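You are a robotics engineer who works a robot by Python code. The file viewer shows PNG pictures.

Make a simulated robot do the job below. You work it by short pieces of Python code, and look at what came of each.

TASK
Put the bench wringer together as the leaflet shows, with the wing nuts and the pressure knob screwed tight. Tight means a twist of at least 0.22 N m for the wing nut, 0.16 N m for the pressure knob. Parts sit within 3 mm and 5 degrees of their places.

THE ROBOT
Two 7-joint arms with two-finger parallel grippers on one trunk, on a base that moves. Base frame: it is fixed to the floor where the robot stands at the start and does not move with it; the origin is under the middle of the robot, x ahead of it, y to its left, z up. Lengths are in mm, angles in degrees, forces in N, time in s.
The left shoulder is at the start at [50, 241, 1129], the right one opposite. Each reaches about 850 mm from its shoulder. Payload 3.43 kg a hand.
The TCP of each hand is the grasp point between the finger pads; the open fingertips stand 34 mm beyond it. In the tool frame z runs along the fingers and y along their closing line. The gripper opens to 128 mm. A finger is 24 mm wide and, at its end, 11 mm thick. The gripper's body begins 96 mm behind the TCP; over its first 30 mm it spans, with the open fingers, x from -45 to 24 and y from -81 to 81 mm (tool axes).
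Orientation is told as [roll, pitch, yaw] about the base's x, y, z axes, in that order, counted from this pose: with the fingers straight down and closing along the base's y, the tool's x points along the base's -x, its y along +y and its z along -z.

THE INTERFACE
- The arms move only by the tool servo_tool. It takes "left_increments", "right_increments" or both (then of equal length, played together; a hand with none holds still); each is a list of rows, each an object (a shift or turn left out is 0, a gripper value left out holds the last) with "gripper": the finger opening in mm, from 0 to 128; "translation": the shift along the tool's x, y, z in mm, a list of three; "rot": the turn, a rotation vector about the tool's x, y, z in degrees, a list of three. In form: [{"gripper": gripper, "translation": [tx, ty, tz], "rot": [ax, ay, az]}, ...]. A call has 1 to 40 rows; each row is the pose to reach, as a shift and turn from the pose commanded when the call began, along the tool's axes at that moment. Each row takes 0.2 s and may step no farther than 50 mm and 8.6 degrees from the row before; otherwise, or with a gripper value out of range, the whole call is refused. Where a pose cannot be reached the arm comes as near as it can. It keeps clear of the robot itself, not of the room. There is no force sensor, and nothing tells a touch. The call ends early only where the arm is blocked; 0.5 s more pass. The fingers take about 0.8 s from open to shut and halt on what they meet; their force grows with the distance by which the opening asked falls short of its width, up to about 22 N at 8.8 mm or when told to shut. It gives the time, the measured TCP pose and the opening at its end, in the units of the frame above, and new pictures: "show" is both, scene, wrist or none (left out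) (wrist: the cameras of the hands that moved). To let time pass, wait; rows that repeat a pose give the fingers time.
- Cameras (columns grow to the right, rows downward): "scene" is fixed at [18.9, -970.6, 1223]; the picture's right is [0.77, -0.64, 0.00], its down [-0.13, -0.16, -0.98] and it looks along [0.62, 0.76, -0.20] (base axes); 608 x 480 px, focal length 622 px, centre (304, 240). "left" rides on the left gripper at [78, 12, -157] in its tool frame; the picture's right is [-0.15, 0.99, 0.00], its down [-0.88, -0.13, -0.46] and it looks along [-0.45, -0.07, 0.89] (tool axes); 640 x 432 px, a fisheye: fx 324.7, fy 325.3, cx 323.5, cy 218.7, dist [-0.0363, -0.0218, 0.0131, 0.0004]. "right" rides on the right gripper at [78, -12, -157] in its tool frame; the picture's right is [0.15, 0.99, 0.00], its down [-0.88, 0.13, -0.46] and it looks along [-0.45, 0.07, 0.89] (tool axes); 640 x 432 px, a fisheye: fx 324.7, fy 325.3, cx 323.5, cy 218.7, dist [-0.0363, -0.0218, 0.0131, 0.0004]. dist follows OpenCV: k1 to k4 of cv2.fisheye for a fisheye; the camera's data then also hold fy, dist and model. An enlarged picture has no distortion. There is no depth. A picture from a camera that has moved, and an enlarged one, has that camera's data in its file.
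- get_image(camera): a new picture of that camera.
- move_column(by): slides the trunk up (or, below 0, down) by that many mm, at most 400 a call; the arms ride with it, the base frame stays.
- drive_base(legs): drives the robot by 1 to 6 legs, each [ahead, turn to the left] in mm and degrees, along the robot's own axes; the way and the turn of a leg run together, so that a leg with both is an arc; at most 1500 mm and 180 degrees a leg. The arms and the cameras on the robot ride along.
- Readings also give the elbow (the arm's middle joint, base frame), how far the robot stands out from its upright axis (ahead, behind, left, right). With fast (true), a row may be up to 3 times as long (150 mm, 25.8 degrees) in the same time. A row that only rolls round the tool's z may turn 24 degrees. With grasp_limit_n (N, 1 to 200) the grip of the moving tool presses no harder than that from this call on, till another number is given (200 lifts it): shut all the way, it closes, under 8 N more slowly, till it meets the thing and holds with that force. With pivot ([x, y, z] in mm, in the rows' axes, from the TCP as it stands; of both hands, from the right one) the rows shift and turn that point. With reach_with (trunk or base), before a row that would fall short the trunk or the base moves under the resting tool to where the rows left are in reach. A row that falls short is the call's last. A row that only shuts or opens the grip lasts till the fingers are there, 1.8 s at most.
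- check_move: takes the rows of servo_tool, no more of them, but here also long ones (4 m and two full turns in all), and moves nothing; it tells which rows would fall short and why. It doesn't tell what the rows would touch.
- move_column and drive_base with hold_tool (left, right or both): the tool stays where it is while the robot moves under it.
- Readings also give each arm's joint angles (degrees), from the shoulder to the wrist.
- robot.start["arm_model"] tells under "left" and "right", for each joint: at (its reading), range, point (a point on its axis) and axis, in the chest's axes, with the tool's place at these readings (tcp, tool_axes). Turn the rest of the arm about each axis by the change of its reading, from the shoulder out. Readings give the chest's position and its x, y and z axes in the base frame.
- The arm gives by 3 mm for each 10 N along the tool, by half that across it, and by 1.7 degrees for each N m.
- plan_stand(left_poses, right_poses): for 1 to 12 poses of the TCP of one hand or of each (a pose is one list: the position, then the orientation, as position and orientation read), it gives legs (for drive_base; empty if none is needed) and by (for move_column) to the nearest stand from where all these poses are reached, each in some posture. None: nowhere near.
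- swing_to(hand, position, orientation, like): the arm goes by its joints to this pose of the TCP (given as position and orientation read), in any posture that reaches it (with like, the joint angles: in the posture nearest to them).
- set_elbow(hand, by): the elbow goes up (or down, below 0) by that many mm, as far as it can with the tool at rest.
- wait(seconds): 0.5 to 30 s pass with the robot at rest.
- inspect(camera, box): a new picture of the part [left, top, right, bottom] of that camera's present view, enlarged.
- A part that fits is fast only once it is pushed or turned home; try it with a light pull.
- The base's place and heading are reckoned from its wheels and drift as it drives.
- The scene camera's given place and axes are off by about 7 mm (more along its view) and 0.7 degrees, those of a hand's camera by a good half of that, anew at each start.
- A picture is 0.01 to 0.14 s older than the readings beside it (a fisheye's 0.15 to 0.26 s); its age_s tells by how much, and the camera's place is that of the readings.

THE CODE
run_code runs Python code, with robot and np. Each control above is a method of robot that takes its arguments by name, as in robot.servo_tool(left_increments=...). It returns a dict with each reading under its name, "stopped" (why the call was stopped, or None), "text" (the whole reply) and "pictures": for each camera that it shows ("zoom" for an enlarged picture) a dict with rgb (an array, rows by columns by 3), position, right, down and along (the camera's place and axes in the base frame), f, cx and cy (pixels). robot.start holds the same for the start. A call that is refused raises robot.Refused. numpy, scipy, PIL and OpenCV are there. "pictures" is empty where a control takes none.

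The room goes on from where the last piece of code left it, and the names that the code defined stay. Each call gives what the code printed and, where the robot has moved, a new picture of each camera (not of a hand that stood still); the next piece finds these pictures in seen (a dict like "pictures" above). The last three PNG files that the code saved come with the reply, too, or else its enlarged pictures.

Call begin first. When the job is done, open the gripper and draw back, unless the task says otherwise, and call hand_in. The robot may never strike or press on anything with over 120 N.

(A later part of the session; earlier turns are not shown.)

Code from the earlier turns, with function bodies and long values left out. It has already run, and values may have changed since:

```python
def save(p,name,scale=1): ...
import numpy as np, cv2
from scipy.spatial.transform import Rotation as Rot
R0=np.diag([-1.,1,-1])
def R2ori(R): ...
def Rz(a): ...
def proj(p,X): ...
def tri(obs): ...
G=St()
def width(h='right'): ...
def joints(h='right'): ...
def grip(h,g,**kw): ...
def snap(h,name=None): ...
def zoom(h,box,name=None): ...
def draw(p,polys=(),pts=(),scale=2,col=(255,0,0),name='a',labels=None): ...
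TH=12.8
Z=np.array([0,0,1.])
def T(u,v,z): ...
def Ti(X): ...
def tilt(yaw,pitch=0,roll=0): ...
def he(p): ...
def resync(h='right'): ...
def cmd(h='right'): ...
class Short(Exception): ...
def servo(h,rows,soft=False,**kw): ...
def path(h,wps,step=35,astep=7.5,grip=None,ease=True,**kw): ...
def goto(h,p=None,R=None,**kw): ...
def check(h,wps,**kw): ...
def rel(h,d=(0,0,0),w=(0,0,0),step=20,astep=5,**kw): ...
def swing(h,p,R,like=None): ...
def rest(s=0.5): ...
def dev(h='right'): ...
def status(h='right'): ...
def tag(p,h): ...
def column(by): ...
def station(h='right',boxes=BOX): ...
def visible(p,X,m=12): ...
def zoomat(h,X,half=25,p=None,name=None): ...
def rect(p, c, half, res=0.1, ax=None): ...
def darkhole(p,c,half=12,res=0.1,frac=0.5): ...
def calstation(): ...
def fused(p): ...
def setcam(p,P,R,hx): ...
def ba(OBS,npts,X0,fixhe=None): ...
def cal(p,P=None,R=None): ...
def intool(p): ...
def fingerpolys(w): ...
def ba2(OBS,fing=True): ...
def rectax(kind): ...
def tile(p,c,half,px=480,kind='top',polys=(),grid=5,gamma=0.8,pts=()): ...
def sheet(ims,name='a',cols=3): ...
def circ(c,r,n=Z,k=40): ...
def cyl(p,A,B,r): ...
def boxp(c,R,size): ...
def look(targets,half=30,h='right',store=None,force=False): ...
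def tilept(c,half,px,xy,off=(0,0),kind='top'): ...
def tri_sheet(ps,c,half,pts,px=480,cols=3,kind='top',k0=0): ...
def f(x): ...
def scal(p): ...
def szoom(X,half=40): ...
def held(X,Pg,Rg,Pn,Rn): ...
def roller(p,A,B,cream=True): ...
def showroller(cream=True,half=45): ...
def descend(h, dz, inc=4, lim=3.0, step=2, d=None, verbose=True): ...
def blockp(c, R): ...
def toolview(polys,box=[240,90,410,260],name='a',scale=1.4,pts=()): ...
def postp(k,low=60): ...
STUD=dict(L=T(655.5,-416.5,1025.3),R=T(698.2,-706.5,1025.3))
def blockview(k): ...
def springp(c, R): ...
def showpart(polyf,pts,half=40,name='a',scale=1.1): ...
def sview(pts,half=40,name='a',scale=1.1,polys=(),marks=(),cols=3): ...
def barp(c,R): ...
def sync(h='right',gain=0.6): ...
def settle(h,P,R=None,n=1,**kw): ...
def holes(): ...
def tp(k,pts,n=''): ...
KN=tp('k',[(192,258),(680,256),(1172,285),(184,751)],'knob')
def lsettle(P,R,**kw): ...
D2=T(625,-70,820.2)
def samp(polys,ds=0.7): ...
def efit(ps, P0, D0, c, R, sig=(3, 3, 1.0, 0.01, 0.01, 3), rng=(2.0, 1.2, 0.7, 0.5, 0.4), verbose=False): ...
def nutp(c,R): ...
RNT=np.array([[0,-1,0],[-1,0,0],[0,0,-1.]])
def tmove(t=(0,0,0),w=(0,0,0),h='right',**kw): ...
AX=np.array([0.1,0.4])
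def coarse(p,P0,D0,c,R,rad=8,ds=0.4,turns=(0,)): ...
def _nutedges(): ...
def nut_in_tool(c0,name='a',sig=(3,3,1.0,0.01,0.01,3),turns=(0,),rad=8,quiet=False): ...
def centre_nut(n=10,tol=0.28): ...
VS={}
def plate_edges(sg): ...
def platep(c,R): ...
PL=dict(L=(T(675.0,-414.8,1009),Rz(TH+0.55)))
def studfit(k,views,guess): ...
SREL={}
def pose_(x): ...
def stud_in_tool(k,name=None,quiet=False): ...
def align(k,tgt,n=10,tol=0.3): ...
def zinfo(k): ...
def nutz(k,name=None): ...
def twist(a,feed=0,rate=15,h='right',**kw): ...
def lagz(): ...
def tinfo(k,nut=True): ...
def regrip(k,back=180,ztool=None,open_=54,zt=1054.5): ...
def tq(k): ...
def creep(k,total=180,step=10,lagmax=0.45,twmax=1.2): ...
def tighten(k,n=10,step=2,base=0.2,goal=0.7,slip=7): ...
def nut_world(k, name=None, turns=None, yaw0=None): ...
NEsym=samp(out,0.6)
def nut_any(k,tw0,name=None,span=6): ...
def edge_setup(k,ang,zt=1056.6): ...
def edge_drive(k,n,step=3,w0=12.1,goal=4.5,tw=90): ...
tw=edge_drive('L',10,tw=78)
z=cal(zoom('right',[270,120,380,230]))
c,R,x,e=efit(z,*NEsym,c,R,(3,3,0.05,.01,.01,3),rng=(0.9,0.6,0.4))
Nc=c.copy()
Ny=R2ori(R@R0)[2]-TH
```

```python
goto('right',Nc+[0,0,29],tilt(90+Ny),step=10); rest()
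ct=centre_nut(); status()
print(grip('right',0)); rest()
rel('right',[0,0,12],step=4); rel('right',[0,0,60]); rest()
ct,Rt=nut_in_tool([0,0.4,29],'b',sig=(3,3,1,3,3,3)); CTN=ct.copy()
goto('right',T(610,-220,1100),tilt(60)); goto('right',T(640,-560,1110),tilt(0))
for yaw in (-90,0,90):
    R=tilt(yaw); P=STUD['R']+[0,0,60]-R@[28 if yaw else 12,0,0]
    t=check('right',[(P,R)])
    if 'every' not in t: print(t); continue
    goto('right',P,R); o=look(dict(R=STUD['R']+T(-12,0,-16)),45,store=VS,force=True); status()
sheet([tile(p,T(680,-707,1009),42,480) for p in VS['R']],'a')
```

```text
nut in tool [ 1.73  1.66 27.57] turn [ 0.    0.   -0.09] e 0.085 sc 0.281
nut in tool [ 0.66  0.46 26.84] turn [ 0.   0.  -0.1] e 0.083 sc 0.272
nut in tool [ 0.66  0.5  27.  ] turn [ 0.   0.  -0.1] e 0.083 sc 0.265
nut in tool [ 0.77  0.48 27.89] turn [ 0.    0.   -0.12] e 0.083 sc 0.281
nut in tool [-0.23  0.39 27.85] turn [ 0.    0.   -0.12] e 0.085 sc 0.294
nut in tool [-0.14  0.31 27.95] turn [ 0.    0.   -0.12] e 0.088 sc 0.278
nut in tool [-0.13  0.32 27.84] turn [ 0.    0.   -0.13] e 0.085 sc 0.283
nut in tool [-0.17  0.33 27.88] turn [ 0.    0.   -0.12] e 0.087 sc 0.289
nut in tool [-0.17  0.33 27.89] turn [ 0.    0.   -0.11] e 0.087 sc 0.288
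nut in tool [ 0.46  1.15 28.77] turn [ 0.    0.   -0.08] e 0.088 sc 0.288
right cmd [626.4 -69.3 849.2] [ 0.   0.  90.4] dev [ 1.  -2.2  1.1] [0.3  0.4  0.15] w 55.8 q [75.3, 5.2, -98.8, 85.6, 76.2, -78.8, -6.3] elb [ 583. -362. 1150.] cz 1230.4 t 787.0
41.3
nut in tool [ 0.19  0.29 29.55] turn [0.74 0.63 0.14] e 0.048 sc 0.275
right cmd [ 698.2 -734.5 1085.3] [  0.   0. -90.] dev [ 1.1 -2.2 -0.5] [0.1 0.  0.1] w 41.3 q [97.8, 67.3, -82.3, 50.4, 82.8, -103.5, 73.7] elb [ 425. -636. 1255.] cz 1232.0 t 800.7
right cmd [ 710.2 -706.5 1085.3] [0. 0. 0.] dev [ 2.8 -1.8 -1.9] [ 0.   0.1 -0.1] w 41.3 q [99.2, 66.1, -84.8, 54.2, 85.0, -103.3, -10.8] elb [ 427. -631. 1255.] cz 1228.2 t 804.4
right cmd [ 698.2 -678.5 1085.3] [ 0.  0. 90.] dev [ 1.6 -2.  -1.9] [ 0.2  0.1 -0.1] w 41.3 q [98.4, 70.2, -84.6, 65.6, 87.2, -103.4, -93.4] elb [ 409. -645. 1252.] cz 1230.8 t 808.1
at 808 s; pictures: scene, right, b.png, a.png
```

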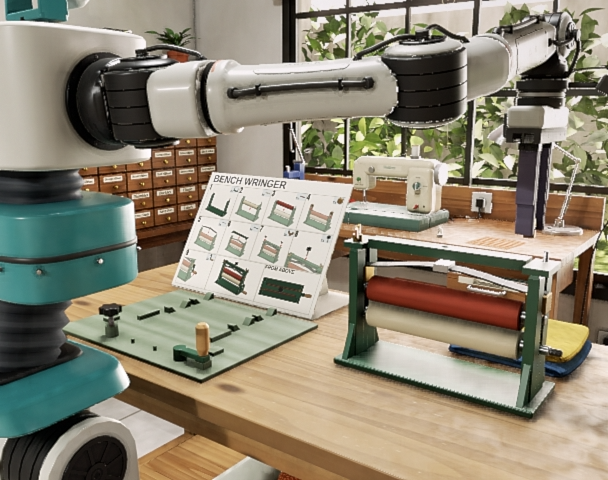

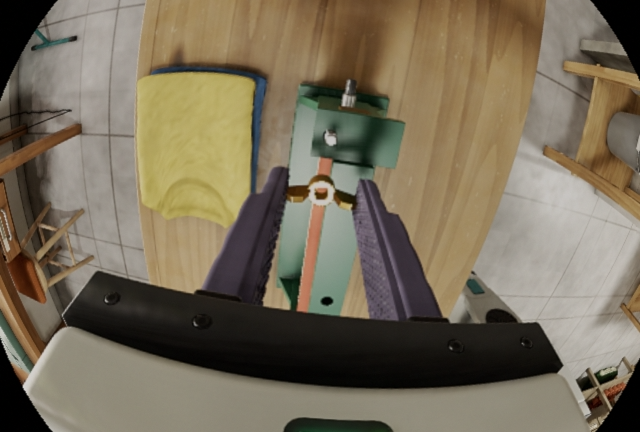

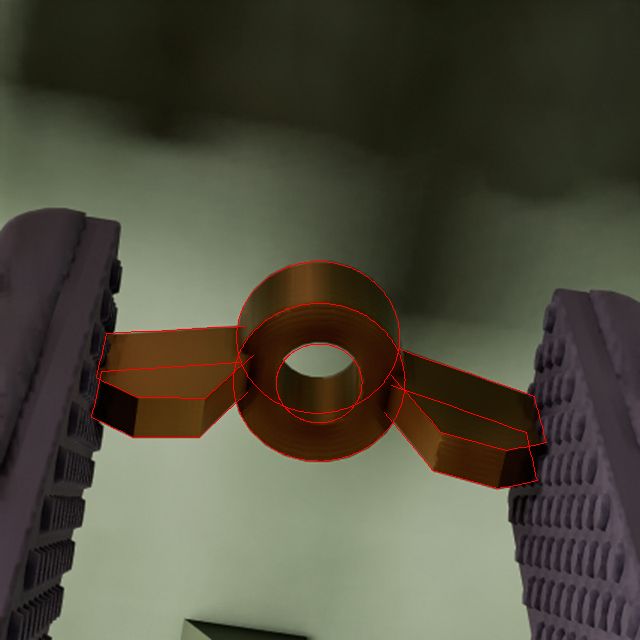

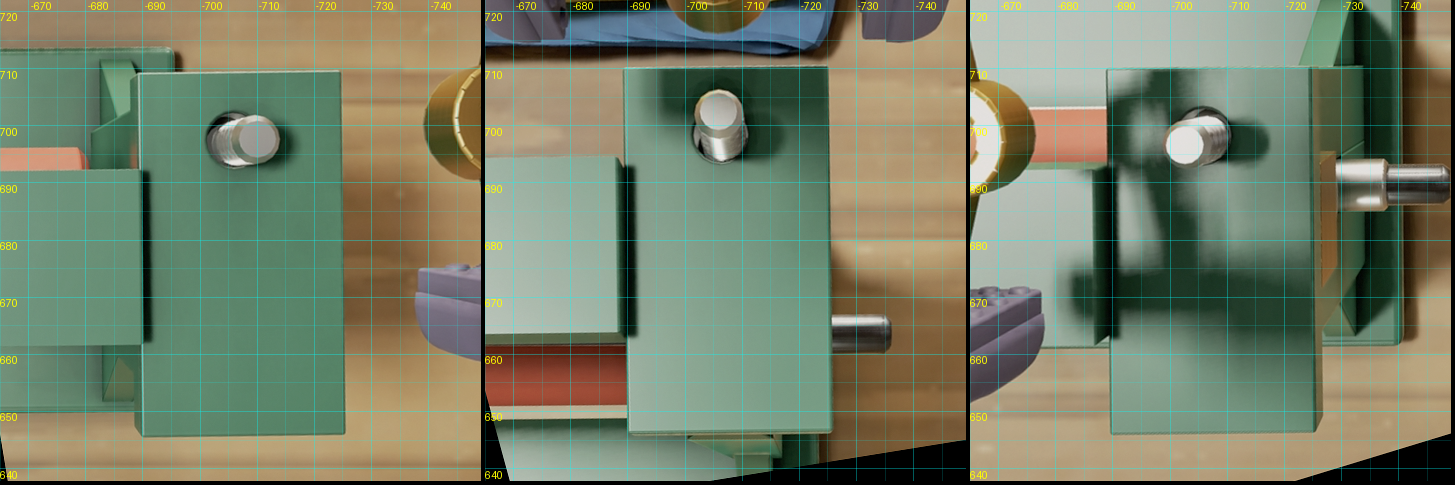

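```python
PL['R']=(T(678.0,-707.2,1009.2),Rz(TH+0.65))
SREL['R']=studfit('R',VS['R'],[tilept(T(680,-707,1009),42,480,xy,(485*i,0)) for i,xy in enumerate([(257,140),(719,110),(1184,146)])])
Y0=150
goto('right',STUD['R']+[0,0,60],tilt(100))
print(settle('right',STUD['R']+[0,0,50],tilt(Y0),step=10))
goto('right',STUD['R']+[0,0,44.5])
st=align('R',CTN,n=8,tol=0.45); status()
stud_in_tool('R','a'); sview([STUD['R']+[0,0,8]],25,'b')
```

```text
[ 677.52 -707.15 1009.2 ] 0.718769764317269 0.040100842587286266 stud [ 696.98 -706.44 1025.3 ] [19.46  0.46 16.1 ] 0.023829142481434914
[ 678.6  -707.56 1009.2 ] 0.6010600472389189 0.0658935932916097 stud [ 697.94 -706.7  1025.3 ] [19.34  0.65 16.1 ] 0.00026698310866294836
[ 678.1  -707.39 1009.2 ] 0.684553144155359 0.05631887871849334 stud [ 697.73 -706.36 1025.3 ] [19.65  0.8  16.1 ] 0.004689376155528506
stud in plate [19.48  0.63 16.24] [0.14 0.17 0.22]
(array([ 1.5,  0.1, -1.4]), array([-0.05,  0.16, -0.19]))
stud in tool [-2.1   1.46 44.38] plate shift [-0.39  0.41  0.  ] e 0.097 lean [0.15 0.17]
stud in tool [-0.51 -0.01 44.77] plate shift [-0.2   0.88  0.  ] e 0.099 lean [0.18 0.33]
stud in tool [ 0.71  0.33 43.34] plate shift [0.3  0.72 0.  ] e 0.024 lean [0.18 0.24]
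stud in tool [ 0.74  0.31 43.34] plate shift [0.36 0.76 0.  ] e 0.014 lean [0.19 0.23]
stud in tool [ 0.68 -0.49 44.57] plate shift [-0.43  0.39  0.  ] e 0.019 lean [0.13 0.21]
stud in tool [-0.01  0.81 44.65] plate shift [-0.97  0.04  0.  ] e 0.077 lean [0.16 0.25]
stud in tool [-0.48  0.51 44.35] plate shift [-1.08  0.25  0.  ] e 0.037 lean [0.17 0.25]
stud in tool [ 0.19 -0.67 43.51] plate shift [0.4  0.19 0.  ] e 0.1 lean [0.18 0.28]
right cmd [ 696.8 -705.7 1069.8] [  0.   0. 150.] dev [ 0.9 -1.3 -1.2] [ 0.21 -0.24  0.3 ] w 41.3 q [96.8, 70.7, -84.8, 61.2, 86.6, -101.0, -158.7] elb [ 409. -641. 1249.] cz 1231.8 t 820.4
stud in tool [ 0.14 -0.62 43.8 ] plate shift [0.6  1.21 0.  ] e 0.099 lean [0.27 0.25]
at 820 s; pictures: scene, right, a.png, b.png
```

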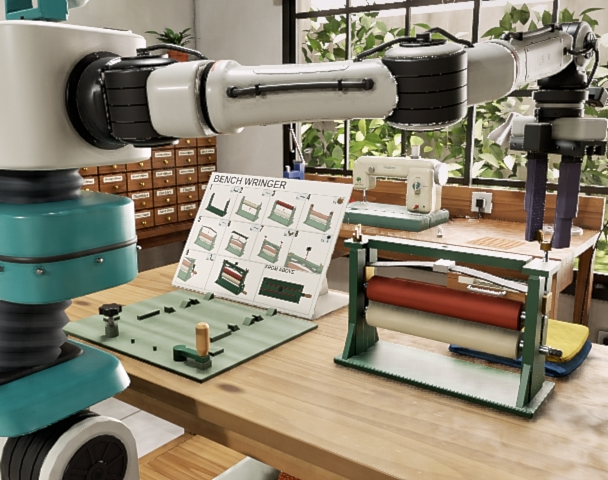

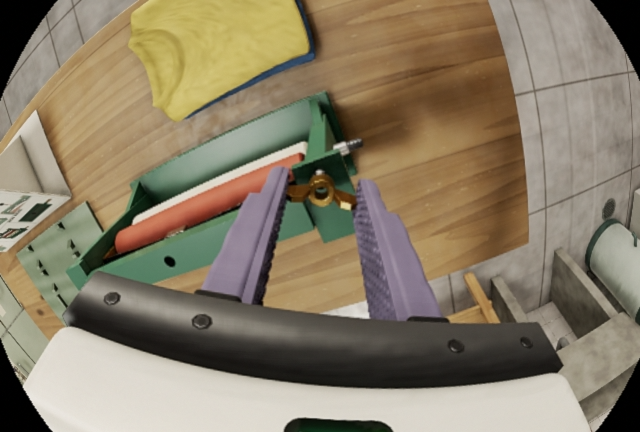

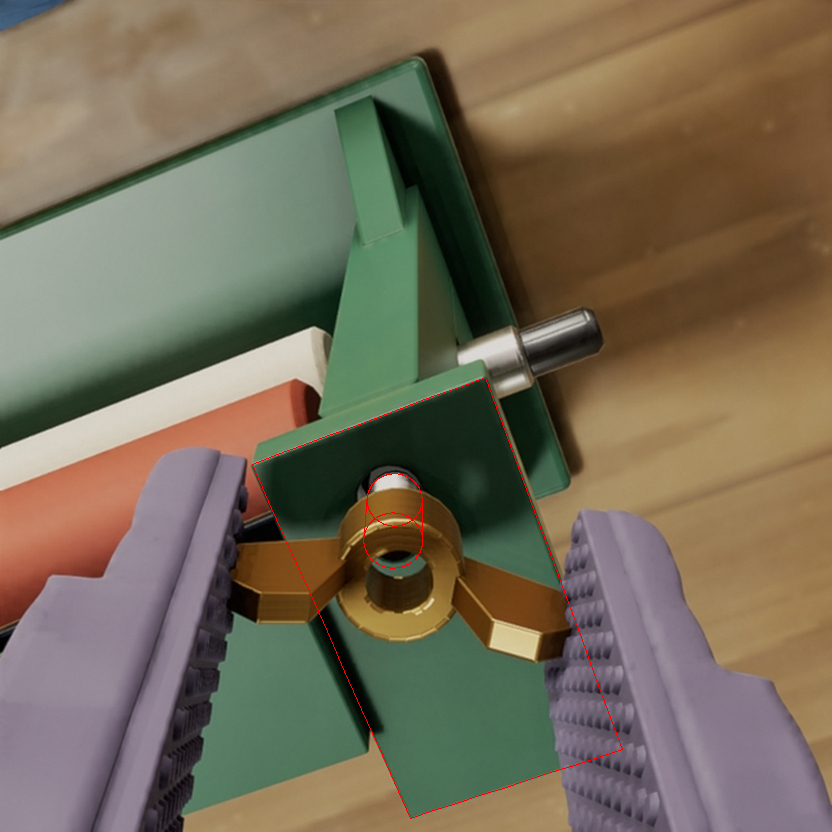

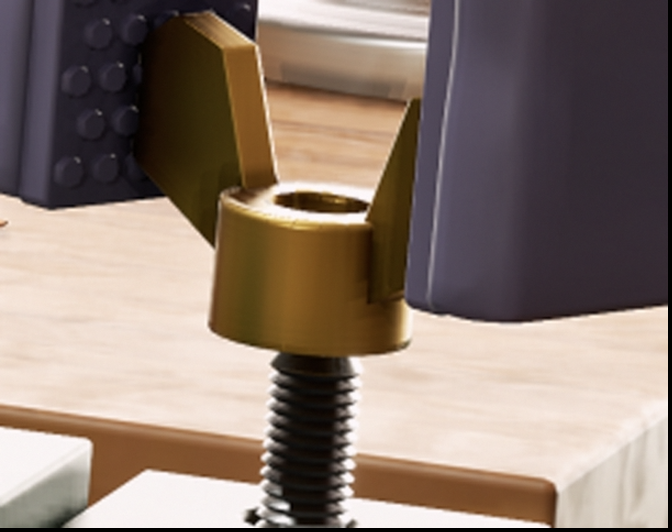

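```python
tmove([0,-0.5,0]); zinfo('R')
for i in range(14):
    tmove([0,0,1.4]); st,P=zinfo('R'); zb=nutz('R'); print('    ',zb)
    if P[2]-cmd()[0][2]>2.6: break
sview([STUD['R']+[0,0,0]],25,'b'); nut_in_tool([0,0.4,29.5],'a',sig=(3,3,1,3,3,3))
```

```text
cmd z 1069.8  z 1069.8  lag -0.0  stud in tool [ 0.63  0.64 44.35] w 41.3 q7 -158.8
cmd z 1068.4  z 1067.6  lag -0.8  stud in tool [-0.34  0.4  42.2 ] w 41.3 q7 -159.0
     1024.85
cmd z 1067.0  z 1066.1  lag -0.9  stud in tool [-0.31  0.73 40.69] w 41.3 q7 -158.9
     1024.3
cmd z 1065.6  z 1066.1  lag 0.5  stud in tool [-0.57  0.64 40.67] w 41.3 q7 -158.9
     1023.2
cmd z 1064.2  z 1064.1  lag -0.1  stud in tool [-0.18 -0.18 38.68] w 41.3 q7 -158.9
     1021.35
cmd z 1062.8  z 1063.0  lag 0.2  stud in tool [-0.55  0.53 37.56] w 41.3 q7 -158.9
     1020.35
cmd z 1061.4  z 1062.4  lag 1.0  stud in tool [-0.68  0.64 36.92] w 41.3 q7 -158.8
     1019.4
cmd z 1060.0  z 1060.2  lag 0.2  stud in tool [-0.57  0.6  34.78] w 41.3 q7 -158.8
     1017.45
cmd z 1058.6  z 1058.6  lag 0.0  stud in tool [ 0.05  0.48 33.17] w 41.3 q7 -158.5
     1015.45
cmd z 1057.2  z 1056.2  lag -1.0  stud in tool [ 0.15  0.28 30.74] w 41.2 q7 -158.3
     1014.1
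cmd z 1055.8  z 1056.2  lag 0.4  stud in tool [ 0.14  0.28 30.74] w 41.2 q7 -158.4
     1014.1
cmd z 1054.4  z 1056.2  lag 1.8  stud in tool [ 0.12  0.3  30.75] w 41.2 q7 -158.5
     1014.05
cmd z 1053.0  z 1056.2  lag 3.2  stud in tool [ 0.16  0.32 30.71] w 41.2 q7 -158.3
     1014.05
nut in tool [ 0.54  0.28 29.38] turn [ 0.21  0.34 -0.02] e 0.08 sc 0.289
at 833 s; pictures: scene, right, b.png, a.png
```

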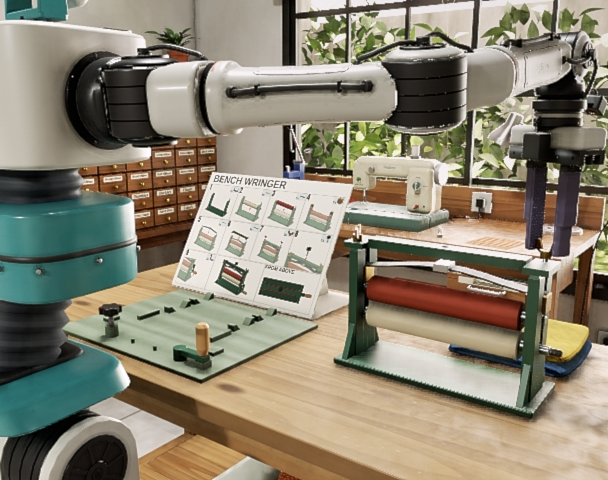

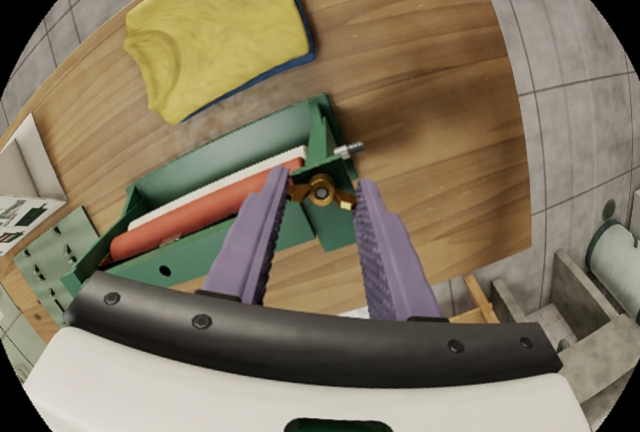

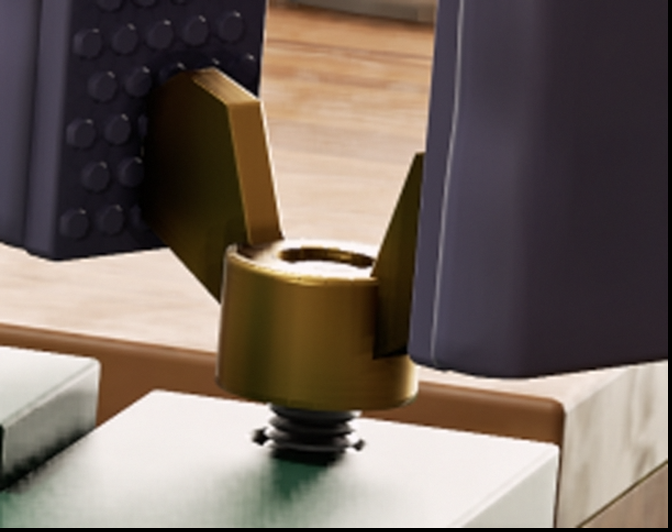

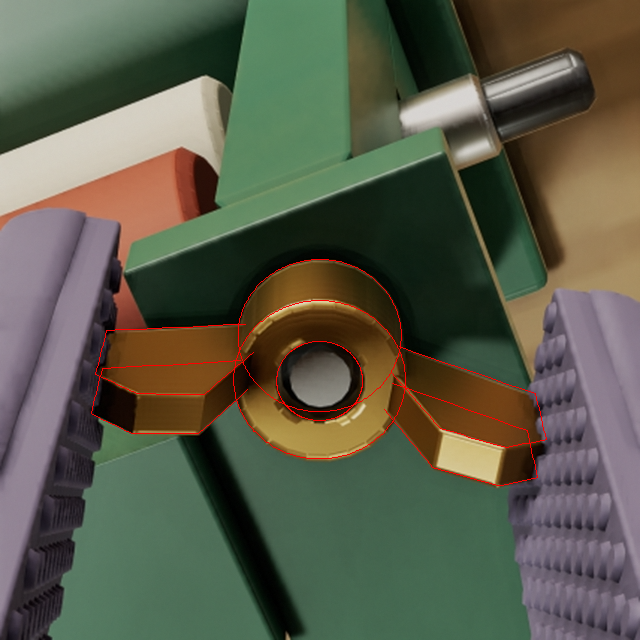

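```python
twist(180,0.6,rate=10); l=tinfo('R',False); zb=nutz('R')
if zb<1013.8:
    rel('right',[0,0,2.0])
    for i in range(6):
        zb=regrip('R')
        if zb<1010.1: break
        twist(180,0.63,rate=15); l=tinfo('R',False)
        if l>0.7: break
sview([STUD['R']+[0,0,0]],25,'b')
```

```text
yaw -30.0 q7 21.3 lag rot [-0.04 -0.09  0.32] z 3.8 w 41.2 nutz 1013.4 
  regrip: nut [ 0.67  0.32 29.64] turn 0.1 z 1054.8 nutz 1013.4
yaw -30.0 q7 21.7 lag rot [0.08 0.11 0.12] z 0.6 w 40.9 nutz 1012.85 
  regrip: nut [-0.27  0.23 29.35] turn 0.3 z 1054.0 nutz 1012.85
yaw -30.0 q7 21.6 lag rot [0.07 0.06 0.2 ] z 0.6 w 41.2 nutz 1012.2 
  regrip: nut [ 0.28  0.33 29.66] turn 0.4 z 1053.7 nutz 1012.2
yaw -30.0 q7 21.9 lag rot [ 0.01 -0.11 -0.24] z 0.5 w 41.2 nutz 1011.6 
  regrip: nut [ 0.27  0.93 29.91] turn 0.7 z 1053.3 nutz 1011.6
yaw -30.0 q7 21.7 lag rot [0.14 0.17 0.09] z 0.3 w 41.0 nutz 1011.0 
  regrip: nut [-0.16  1.33 33.18] turn 0.8 z 1054.5 nutz 1011.0
yaw -30.0 q7 21.6 lag rot [0.12 0.24 0.26] z 0.7 w 41.0 nutz 1010.4 
  regrip: nut [-0.44  0.04 33.41] turn 0.8 z 1055.6 nutz 1010.4
yaw -30.0 q7 21.6 lag rot [0.03 0.06 0.14] z 0.1 w 41.1 nutz 1009.9
at 893 s; pictures: scene, right, b.png
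```

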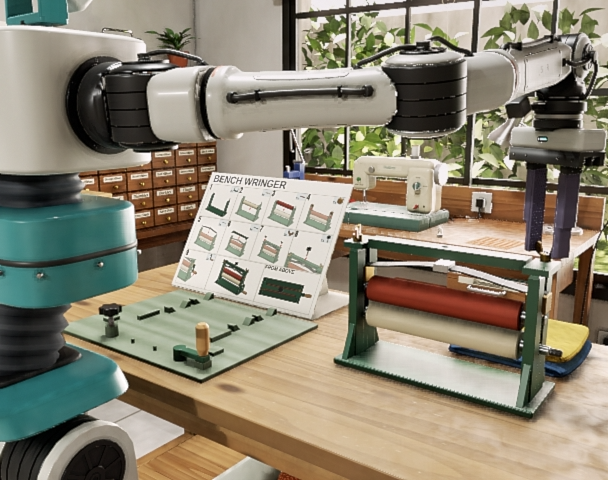

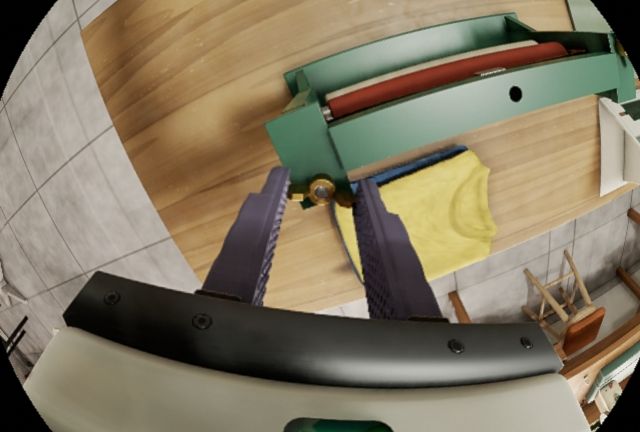

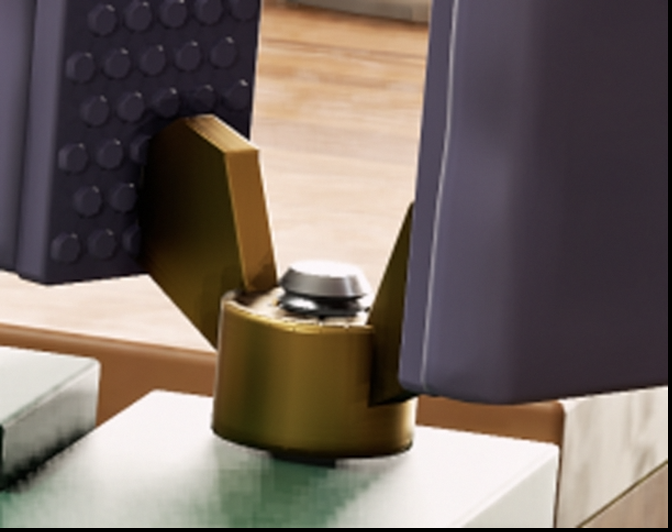

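```python
def creep(k,total=180,step=10,twmax=1.2):
    rest(); t0=nut_any(k,0,span=4)[2]; done=0; out=[]; ok=True; t=t0
    while done<total:
        twist(step,step/360*1.25,rate=5); done+=step; rest(); a,c,t,sc=nut_any(k,t-2,span=6); l=lagz()[0][2]; out.append('%g:%.2f/%.2f'%(done,l,t))
        if t0-t>twmax: ok=False; break
    print('t0 %.2f'%t0,' '.join(out),'ang',a); return ok,a
G.zb=regrip('R'); ok,a=creep('R',180,12); print(nutz('R'))
if ok:
    G.zb=regrip('R'); ok,a=creep('R',180,6); print(nutz('R'))
status(); sview([STUD['R']+[0,0,0]],25,'b'); nut_any('R',-2,'a')
```

```text
regrip: nut [ 0.29  0.25 31.83] turn 0.6 z 1053.5 nutz 1009.85
t0 0.16 12:0.42/0.01 24:0.45/0.10 36:0.43/0.16 48:0.08/0.41 60:0.26/0.33 72:0.47/0.36 84:0.35/0.30 96:0.13/0.21 108:0.15/0.20 120:0.23/0.14 132:0.07/0.29 144:0.42/0.25 156:0.06/-0.11 168:0.20/-0.29 180:0.42/-0.20 ang 60.62496848501327
1009.3
  regrip: nut [ 0.31  0.45 34.08] turn -0.2 z 1055.2 nutz 1009.35
t0 -0.45 6:0.41/-0.58 12:0.19/-0.89 18:0.37/-1.09 24:0.31/-1.08 30:0.35/-1.12 36:0.36/-1.12 42:0.46/-1.38 48:0.43/-1.01 54:0.58/-1.46 60:0.58/-1.58 66:0.59/-2.89 ang 177.47424755495473
1009.3
right cmd [ 696.3 -705.5 1053.7] [ 0.  0. 84.] dev [ 1.5 -0.6  0.7] [0.21 0.08 0.6 ] w 41.1 q [90.9, 70.7, -79.1, 61.4, 84.7, -100.6, -93.0] elb [ 409. -644. 1239.] cz 1231.5 t 940.0
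at 940 s; pictures: scene, right, b.png, a.png
```

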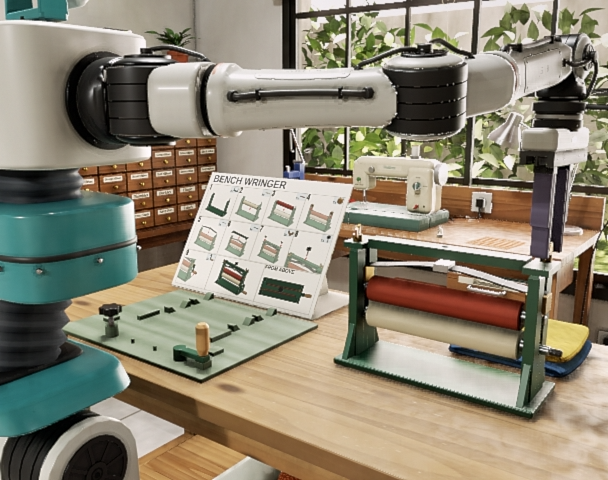

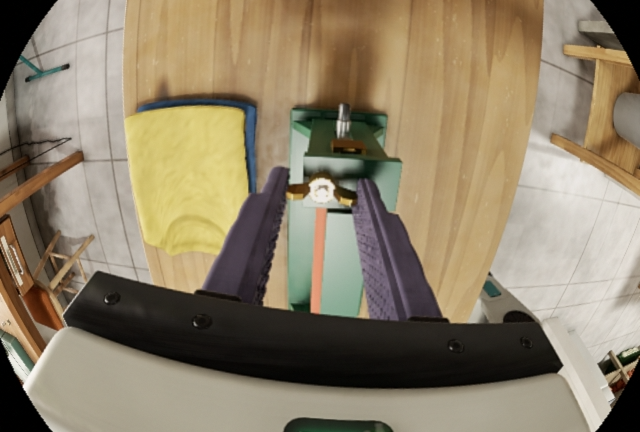

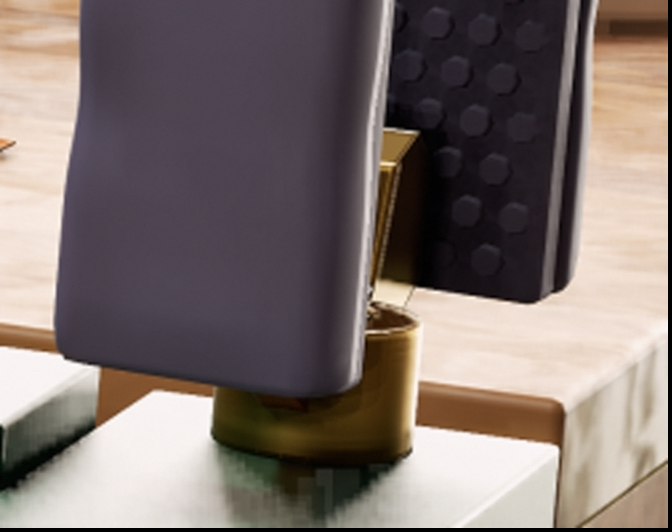

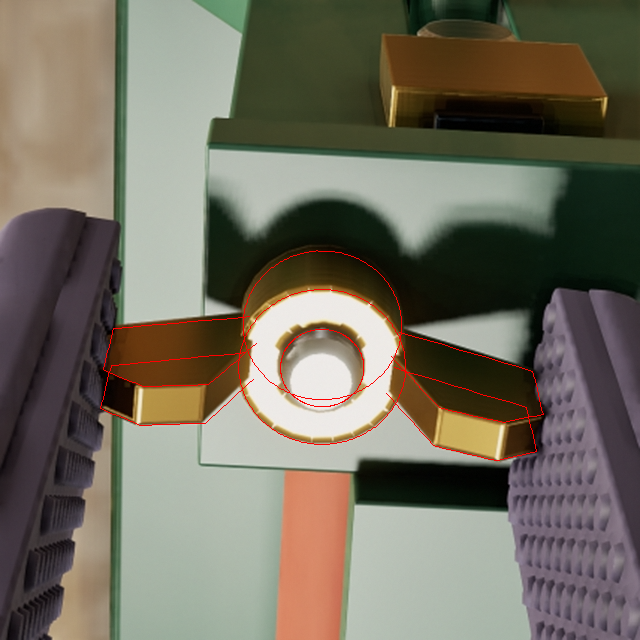

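```python
grip('right',56); rest(); G.zb=1009.3
a,c,tw,sc=nut_any('R',-3); print(a,c,tw)
edge_setup('R',a)
grip('right',12); rest(); w0=width(); print(w0); status()
twist(12,0,rate=4)
tw=edge_drive('R',16,tw=78,w0=w0,goal=4.35)
nut_any('R',tw,'a')
```

```text
177.32603844959075 [-0.06  0.37 34.09] -3.215458311423395
   177.2 [-1.16  0.27 34.24] 90.4 1054.7
   177.2 [ 0.26  0.3  35.77] 90.5 1057.0
26.5
right cmd [ 697.1 -705.6 1055.2] [ 0.   0.  -2.7] dev [ 0.7 -1.1  1.6] [ 0.4  -0.12  0.47] w 26.5 q [92.3, 70.8, -80.8, 61.3, 85.5, -100.3, -6.2] elb [ 409. -645. 1238.] cz 1231.5 t 945.6
yaw -17.7 w 11.7/11.7 lag 0.27/0.27 nut ang 177.4 rel 14.8  est 0.00 Nm  c [0.12 0.19] sc 0.24
yaw -20.7 w 11.9/11.9 lag 0.37/0.33 nut ang 177.4 rel 17.8  est 0.00 Nm  c [0.15 0.28] sc 0.24
yaw -23.7 w 13.0/12.9 lag 0.47/0.46 nut ang 177.4 rel 20.6  est 0.00 Nm  c [0.83 0.03] sc 0.24
yaw -26.7 w 13.9/13.9 lag 0.67/0.61 nut ang 177.3 rel 23.4  est 0.00 Nm  c [ 0.87 -0.13] sc 0.25
yaw -29.7 w 15.0/15.0 lag 0.77/0.69 nut ang 177.0 rel 26.0  est 0.00 Nm  c [ 1.17 -0.22] sc 0.27
yaw -32.7 w 15.6/15.9 lag 0.67/0.60 nut ang 175.1 rel 27.2  est 0.00 Nm  c [ 1.33 -0.25] sc 0.27
yaw -35.7 w 15.6/15.6 lag 0.77/0.48 nut ang 172.4 rel 27.5  est 0.00 Nm  c [ 1.22 -0.24] sc 0.27
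yaw -38.7 w 15.6/15.6 lag 1.17/0.80 nut ang 169.8 rel 27.6  est 0.00 Nm  c [ 1.14 -0.22] sc 0.27
yaw -41.7 w 15.7/15.7 lag 1.17/0.77 nut ang 166.9 rel 27.8  est 0.00 Nm  c [ 1.13 -0.21] sc 0.27
yaw -44.7 w 15.9/15.9 lag 1.17/0.88 nut ang 164.2 rel 28.0  est 0.00 Nm  c [ 0.86 -0.13] sc 0.26
yaw -47.7 w 16.4/16.3 lag 1.17/0.78 nut ang 161.7 rel 28.5  est 0.00 Nm  c [ 0.97 -0.1 ] sc 0.25
yaw -50.7 w 16.4/16.8 lag 1.07/0.70 nut ang 158.8 rel 28.8  est 0.00 Nm  c [ 0.99 -0.15] sc 0.28
yaw -53.7 w 16.7/16.7 lag 1.07/0.72 nut ang 155.8 rel 28.8  est 0.00 Nm  c [ 1.03 -0.13] sc 0.27
yaw -56.7 w 16.7/16.5 lag 1.07/0.75 nut ang 152.9 rel 28.8  est 0.00 Nm  c [ 1.01 -0.12] sc 0.28
yaw -59.7 w 16.2/16.2 lag 1.37/0.84 nut ang 150.0 rel 28.8  est 0.00 Nm  c [ 1.12 -0.14] sc 0.26
yaw -62.7 w 16.6/16.6 lag 1.27/0.97 nut ang 147.5 rel 29.2  est 0.00 Nm  c [ 1.19 -0.19] sc 0.26
at 963 s; pictures: scene, right, a.png
```

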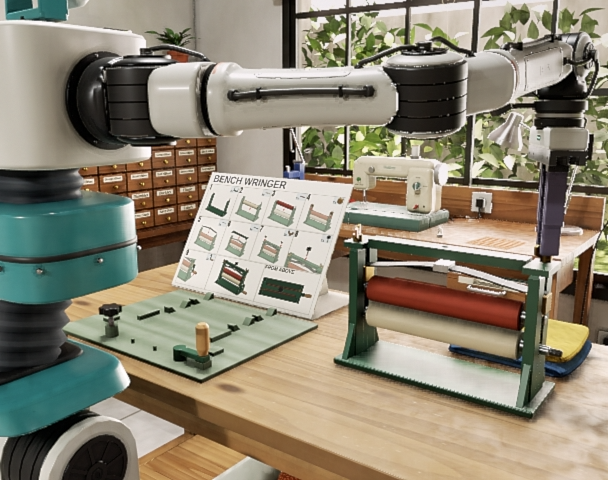

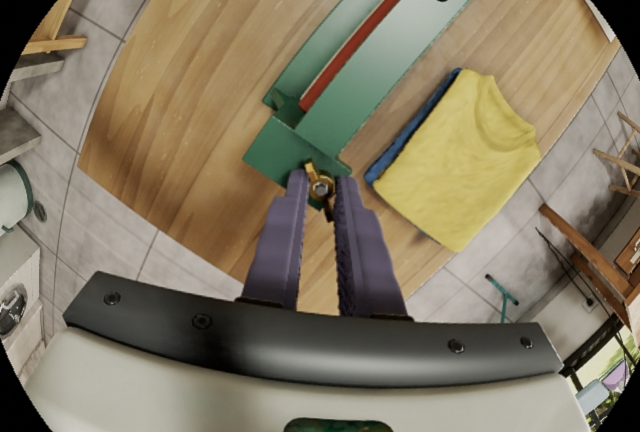

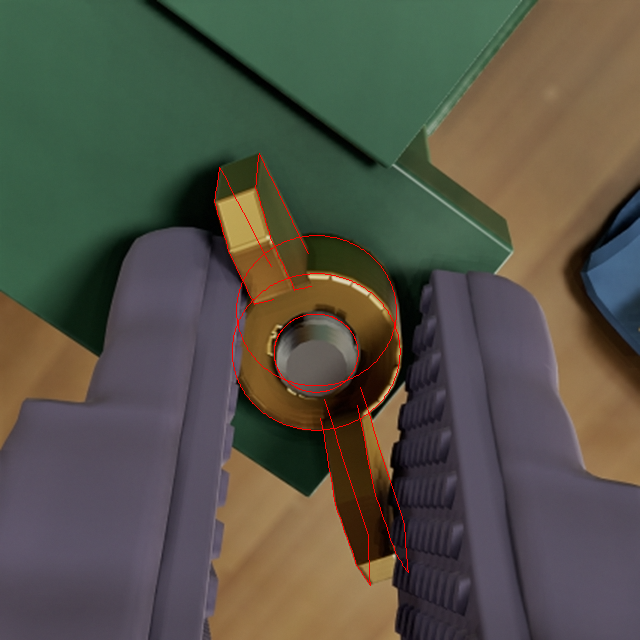

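```python
twist(-14,0,rate=4); grip('right',56); rest(1.0)
print(nut_any('R',76,None),width())
rel('right',[0,0,50],step=15)
sview([STUD['L'],STUD['R']],25,'b')
goto('right',T(640,-560,1110),tilt(0)); goto('right',T(570,-200,1060),tilt(90))
for y in (90,150,30):
    print(y,check('right',[(T(520,-60,960),tilt(y)),(KN+[0,0,60],tilt(y)),(KN+[0,0,18],tilt(y))]))
z=szoom(KN-[0,0,28],40)
d=KN-z['position']; d[2]=0; d/=np.linalg.norm(d); sheet([tile(z,KN-[0,0,28],35,700,kind=(np.cross(d,Z),-Z),polys=[[KN,KN-[0,0,58]]])],'a')
```

```text
(np.float64(147.20087163911734), array([ 0.1 , -0.08, 34.81]), np.float64(74.32506679860943), np.float64(0.2718533393216547)) 55.7
90 every row is in reach
150 every row is in reach
30 every row is in reach
at 974 s; pictures: scene, right, b.png, a.png
```

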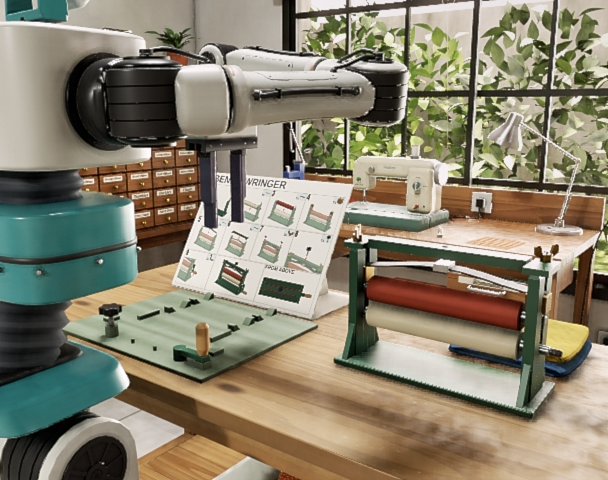

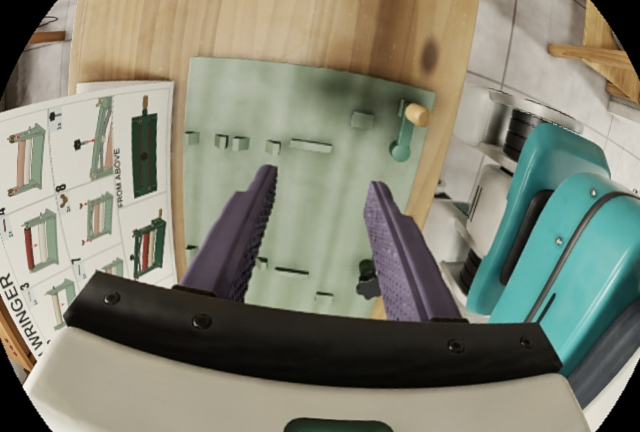

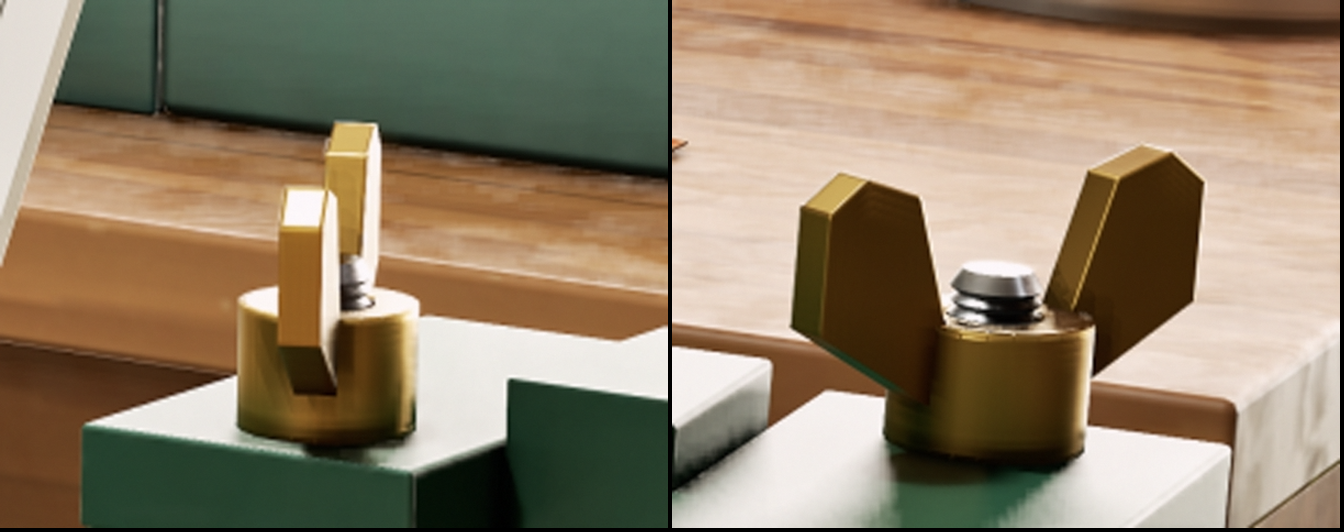

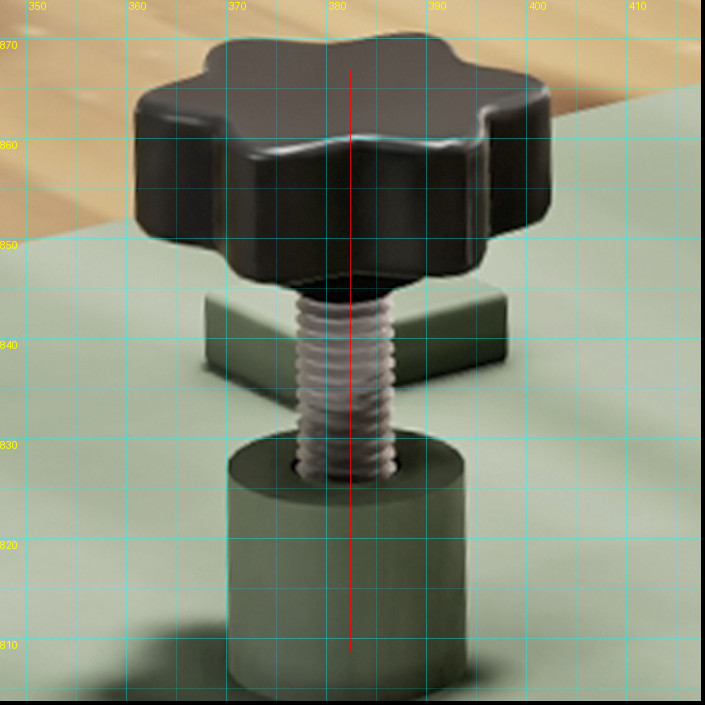

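```python
def kout(z,a0=0,a1=360,dr=0,n=None):
    t=np.radians(np.linspace(a0,a1,n or int((a1-a0)/3)+1)); r=18.45+dr+2.4*np.cos(6*(t-np.pi/2))
    return np.c_[r*np.cos(t),r*np.sin(t),0*t+z]
def knobp(c,R): return [c+kout(-0.8)@R.T,c+kout(-12.2)@R.T,circ(c+R@[0,0,-56],5,R[:,2])]
KE=samp([kout(-0.8,15,165),kout(-12.2,215,325)],0.8)   # part frame: x across the flats (tool y), -y toward the camera
def knob_in_tool(zexp,name=None,turns=(0,),rad=4,sz=0.05):
    z=intool(zoom('right',[262,130,382,250])); sc,c,R=coarse(z,*KE,np.array([0,0.4,zexp]),RNT,rad=rad,turns=turns)
    c,R,x,e=efit(z,*KE,c,R,(3,3,sz,.01,.01,3),rng=(0.9,0.6,0.5))
    tw=np.degrees(Rot.from_matrix(R@RNT.T).as_rotvec())[2]
    if name: draw(z,knobp(c,R),scale=1.1,name=name)
    return c,tw,sc
KN[2]=865.5
goto('right',T(520,-60,960),tilt(90),grip=54); print(settle('right',KN+[0,0,58],tilt(90),step=20))
goto('right',KN+[0,0,17],step=10); rest(1); status()
P,R=fused(snap('right')); print(knob_in_tool(P[2]-KN[2],'a',turns=(-2,0,2)))
```

```text
(array([-1.2, -2.4,  4.2]), array([ 0.01, -0.06,  0.29]))
right cmd [466.8  -3.5 882.5] [ 0.  0. 90.] dev [ 0.5 -0.4 -0.6] [-0.1 -0.1  0.3] w 54.1 q [76.0, -9.7, -101.5, 101.2, 74.7, -84.1, 24.1] elb [ 571. -283. 1154.] cz 1231.3 t 982.0
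(array([-0.22, -0.23, 15.92]), np.float64(0.6154272516922082), np.float64(0.2680316952736538))
at 982 s; pictures: scene, right, a.png
```

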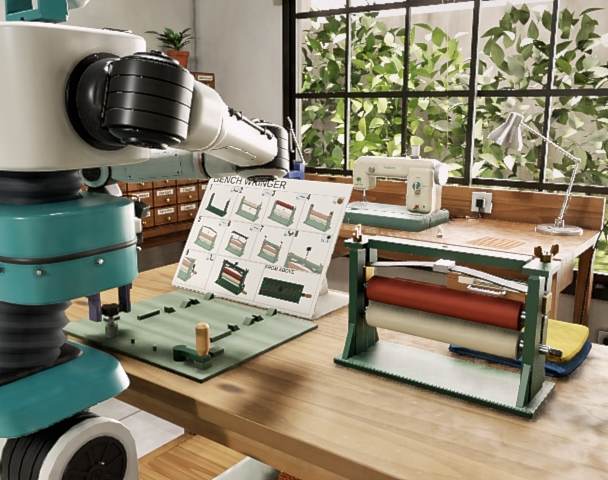

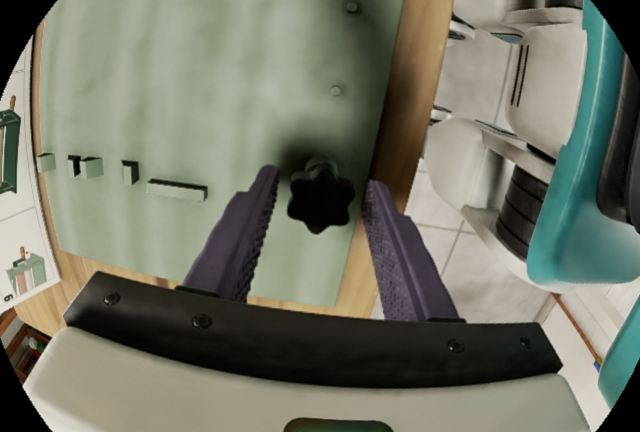

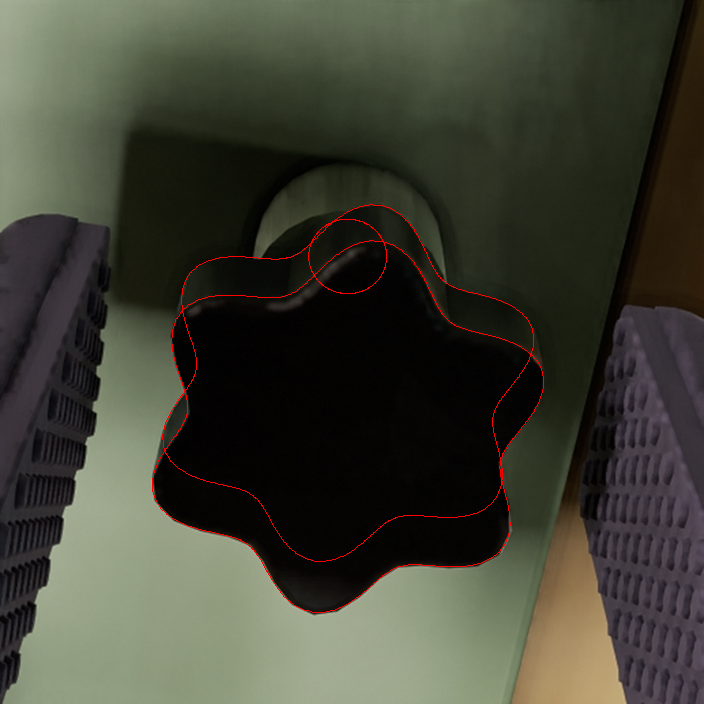

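```python
print(knob_in_tool(15.9,None,sz=3))
tmove([0,0,0],[0,0,0.6]); rest()
P,R=fused(snap('right')); print(knob_in_tool(P[2]-KN[2],None))
grip('right',0); rest(1); print(width())
Pg,Rg=fused(snap('right')); zk=Pg[2]-KN[2]
print(descend('right',26,inc=6.5,step=2,d=Z,lim=3))
rel('right',[0,0,40]); 
goto('right',T(530,-100,1000),tilt(90)); rest()
ck,tw,sc=knob_in_tool(zk,'a'); print(ck,tw,knob_in_tool(zk,None,sz=3))
def stemview(name='b',half=35):
    P,R=fused(snap('right')); c=P+R@ck; z=szoom(c-[0,0,28],half+5)
    d=c-z['position']; d[2]=0; d/=np.linalg.norm(d)
    sheet([tile(z,c-[0,0,28],half,640,kind=(np.cross(d,Z),-Z),polys=cyl(z,c+R@[0,0,20],c+R@[0,0,56],5))],name); print(Ti(c))
goto('right',T(600,-280,1090),tilt(30)); rest(); stemview()
```

```text
(array([-0.31, -0.22, 16.12]), np.float64(0.57252103244079), np.float64(0.2640340326143656))
(array([ 0.85, -0.12, 16.05]), np.float64(-0.2883143018497497), np.float64(0.272558206219738))
36.6
l0 1.0 [(-889.0, 0.2), (-895.5, 0.1), (-902.0, -0.2), (-908.5, -0.3)]
True
[ 1.38  0.38 16.02] -0.14167166548230903 (array([ 1.33,  0.39, 16.15]), np.float64(-0.13261174810818457), np.float64(0.2998130071670497))
[ 600.05 -279.64 1072.61]
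at 996 s; pictures: scene, right, a.png, b.png
```

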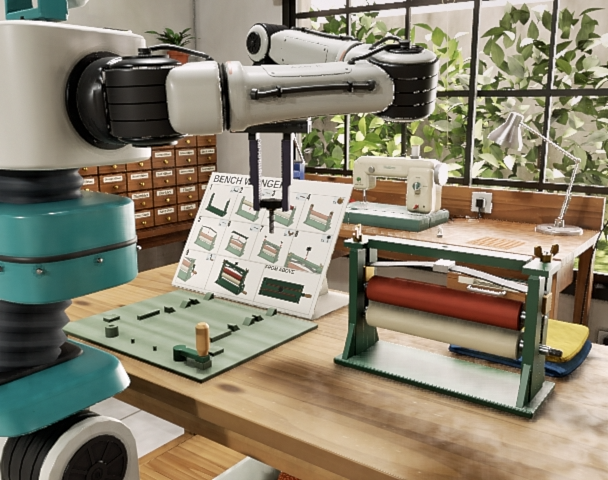

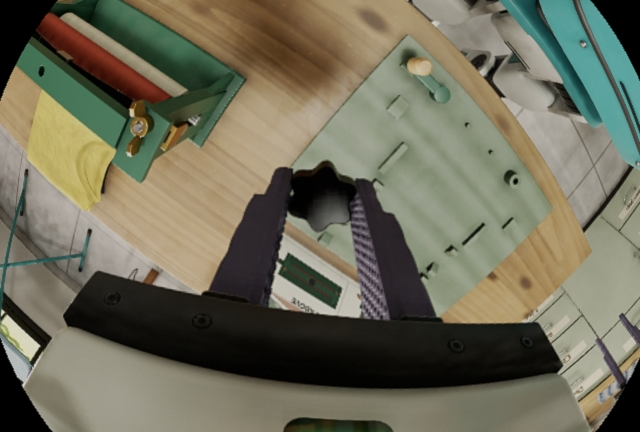

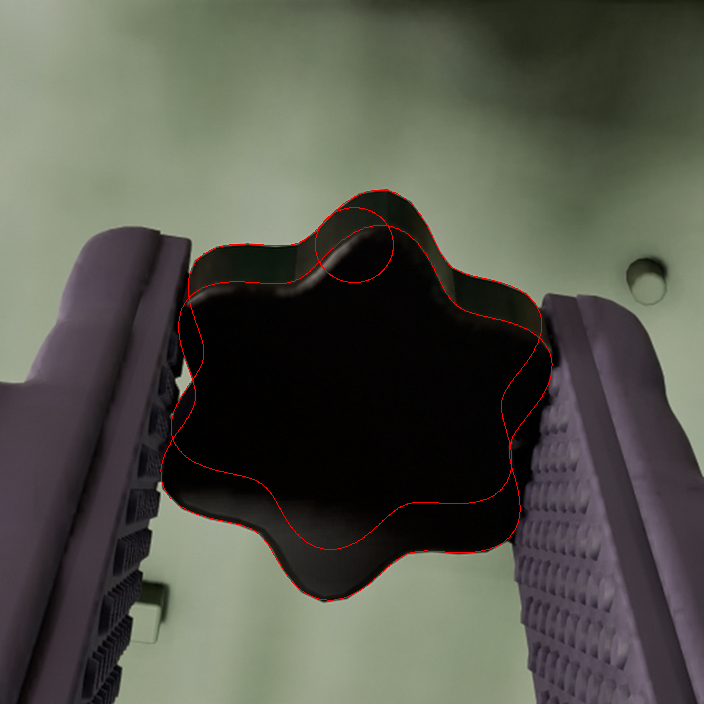

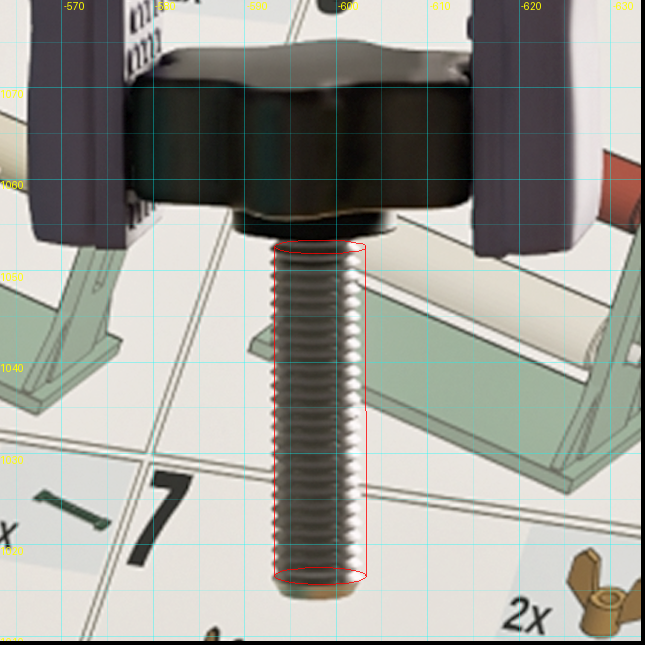

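```python
goto('right',T(600,-330,1110),tilt(120)); rest(); stemview('b')
H=T(676.5,-561.2,1015.2); hs=[]
for yaw in (90,0,-90):
    R=tilt(yaw); goto('right',H+[0,0,95]-R@[35,0,0],R); rest()
    z=cal(zoomat('right',H,22,cal(snap('right')))); X,r_,e=darkhole(z,H); print(Ti(X),r_,e); hs.append((z,proj(z,X)))
X,e=tri(hs); print(Ti(X),e)
sheet([tile(z,H,20,400,polys=[circ(X,5.8)]) for z,_ in hs],'a')
```

```text
[ 600.21 -330.49 1091.44]
[ 676.85 -562.23 1015.2 ] 4.448518289148224 0.15755641420377417
[ 677.09 -560.46 1015.2 ] 5.831298577008152 0.07493084336205307
[ 676.39 -560.99 1015.2 ] 5.702948928510339 0.05007815945130787
[ 676.86 -561.21 1013.6 ] [0.78 0.95 0.4 ]
at 1010 s; pictures: scene, right, b.png, a.png
```

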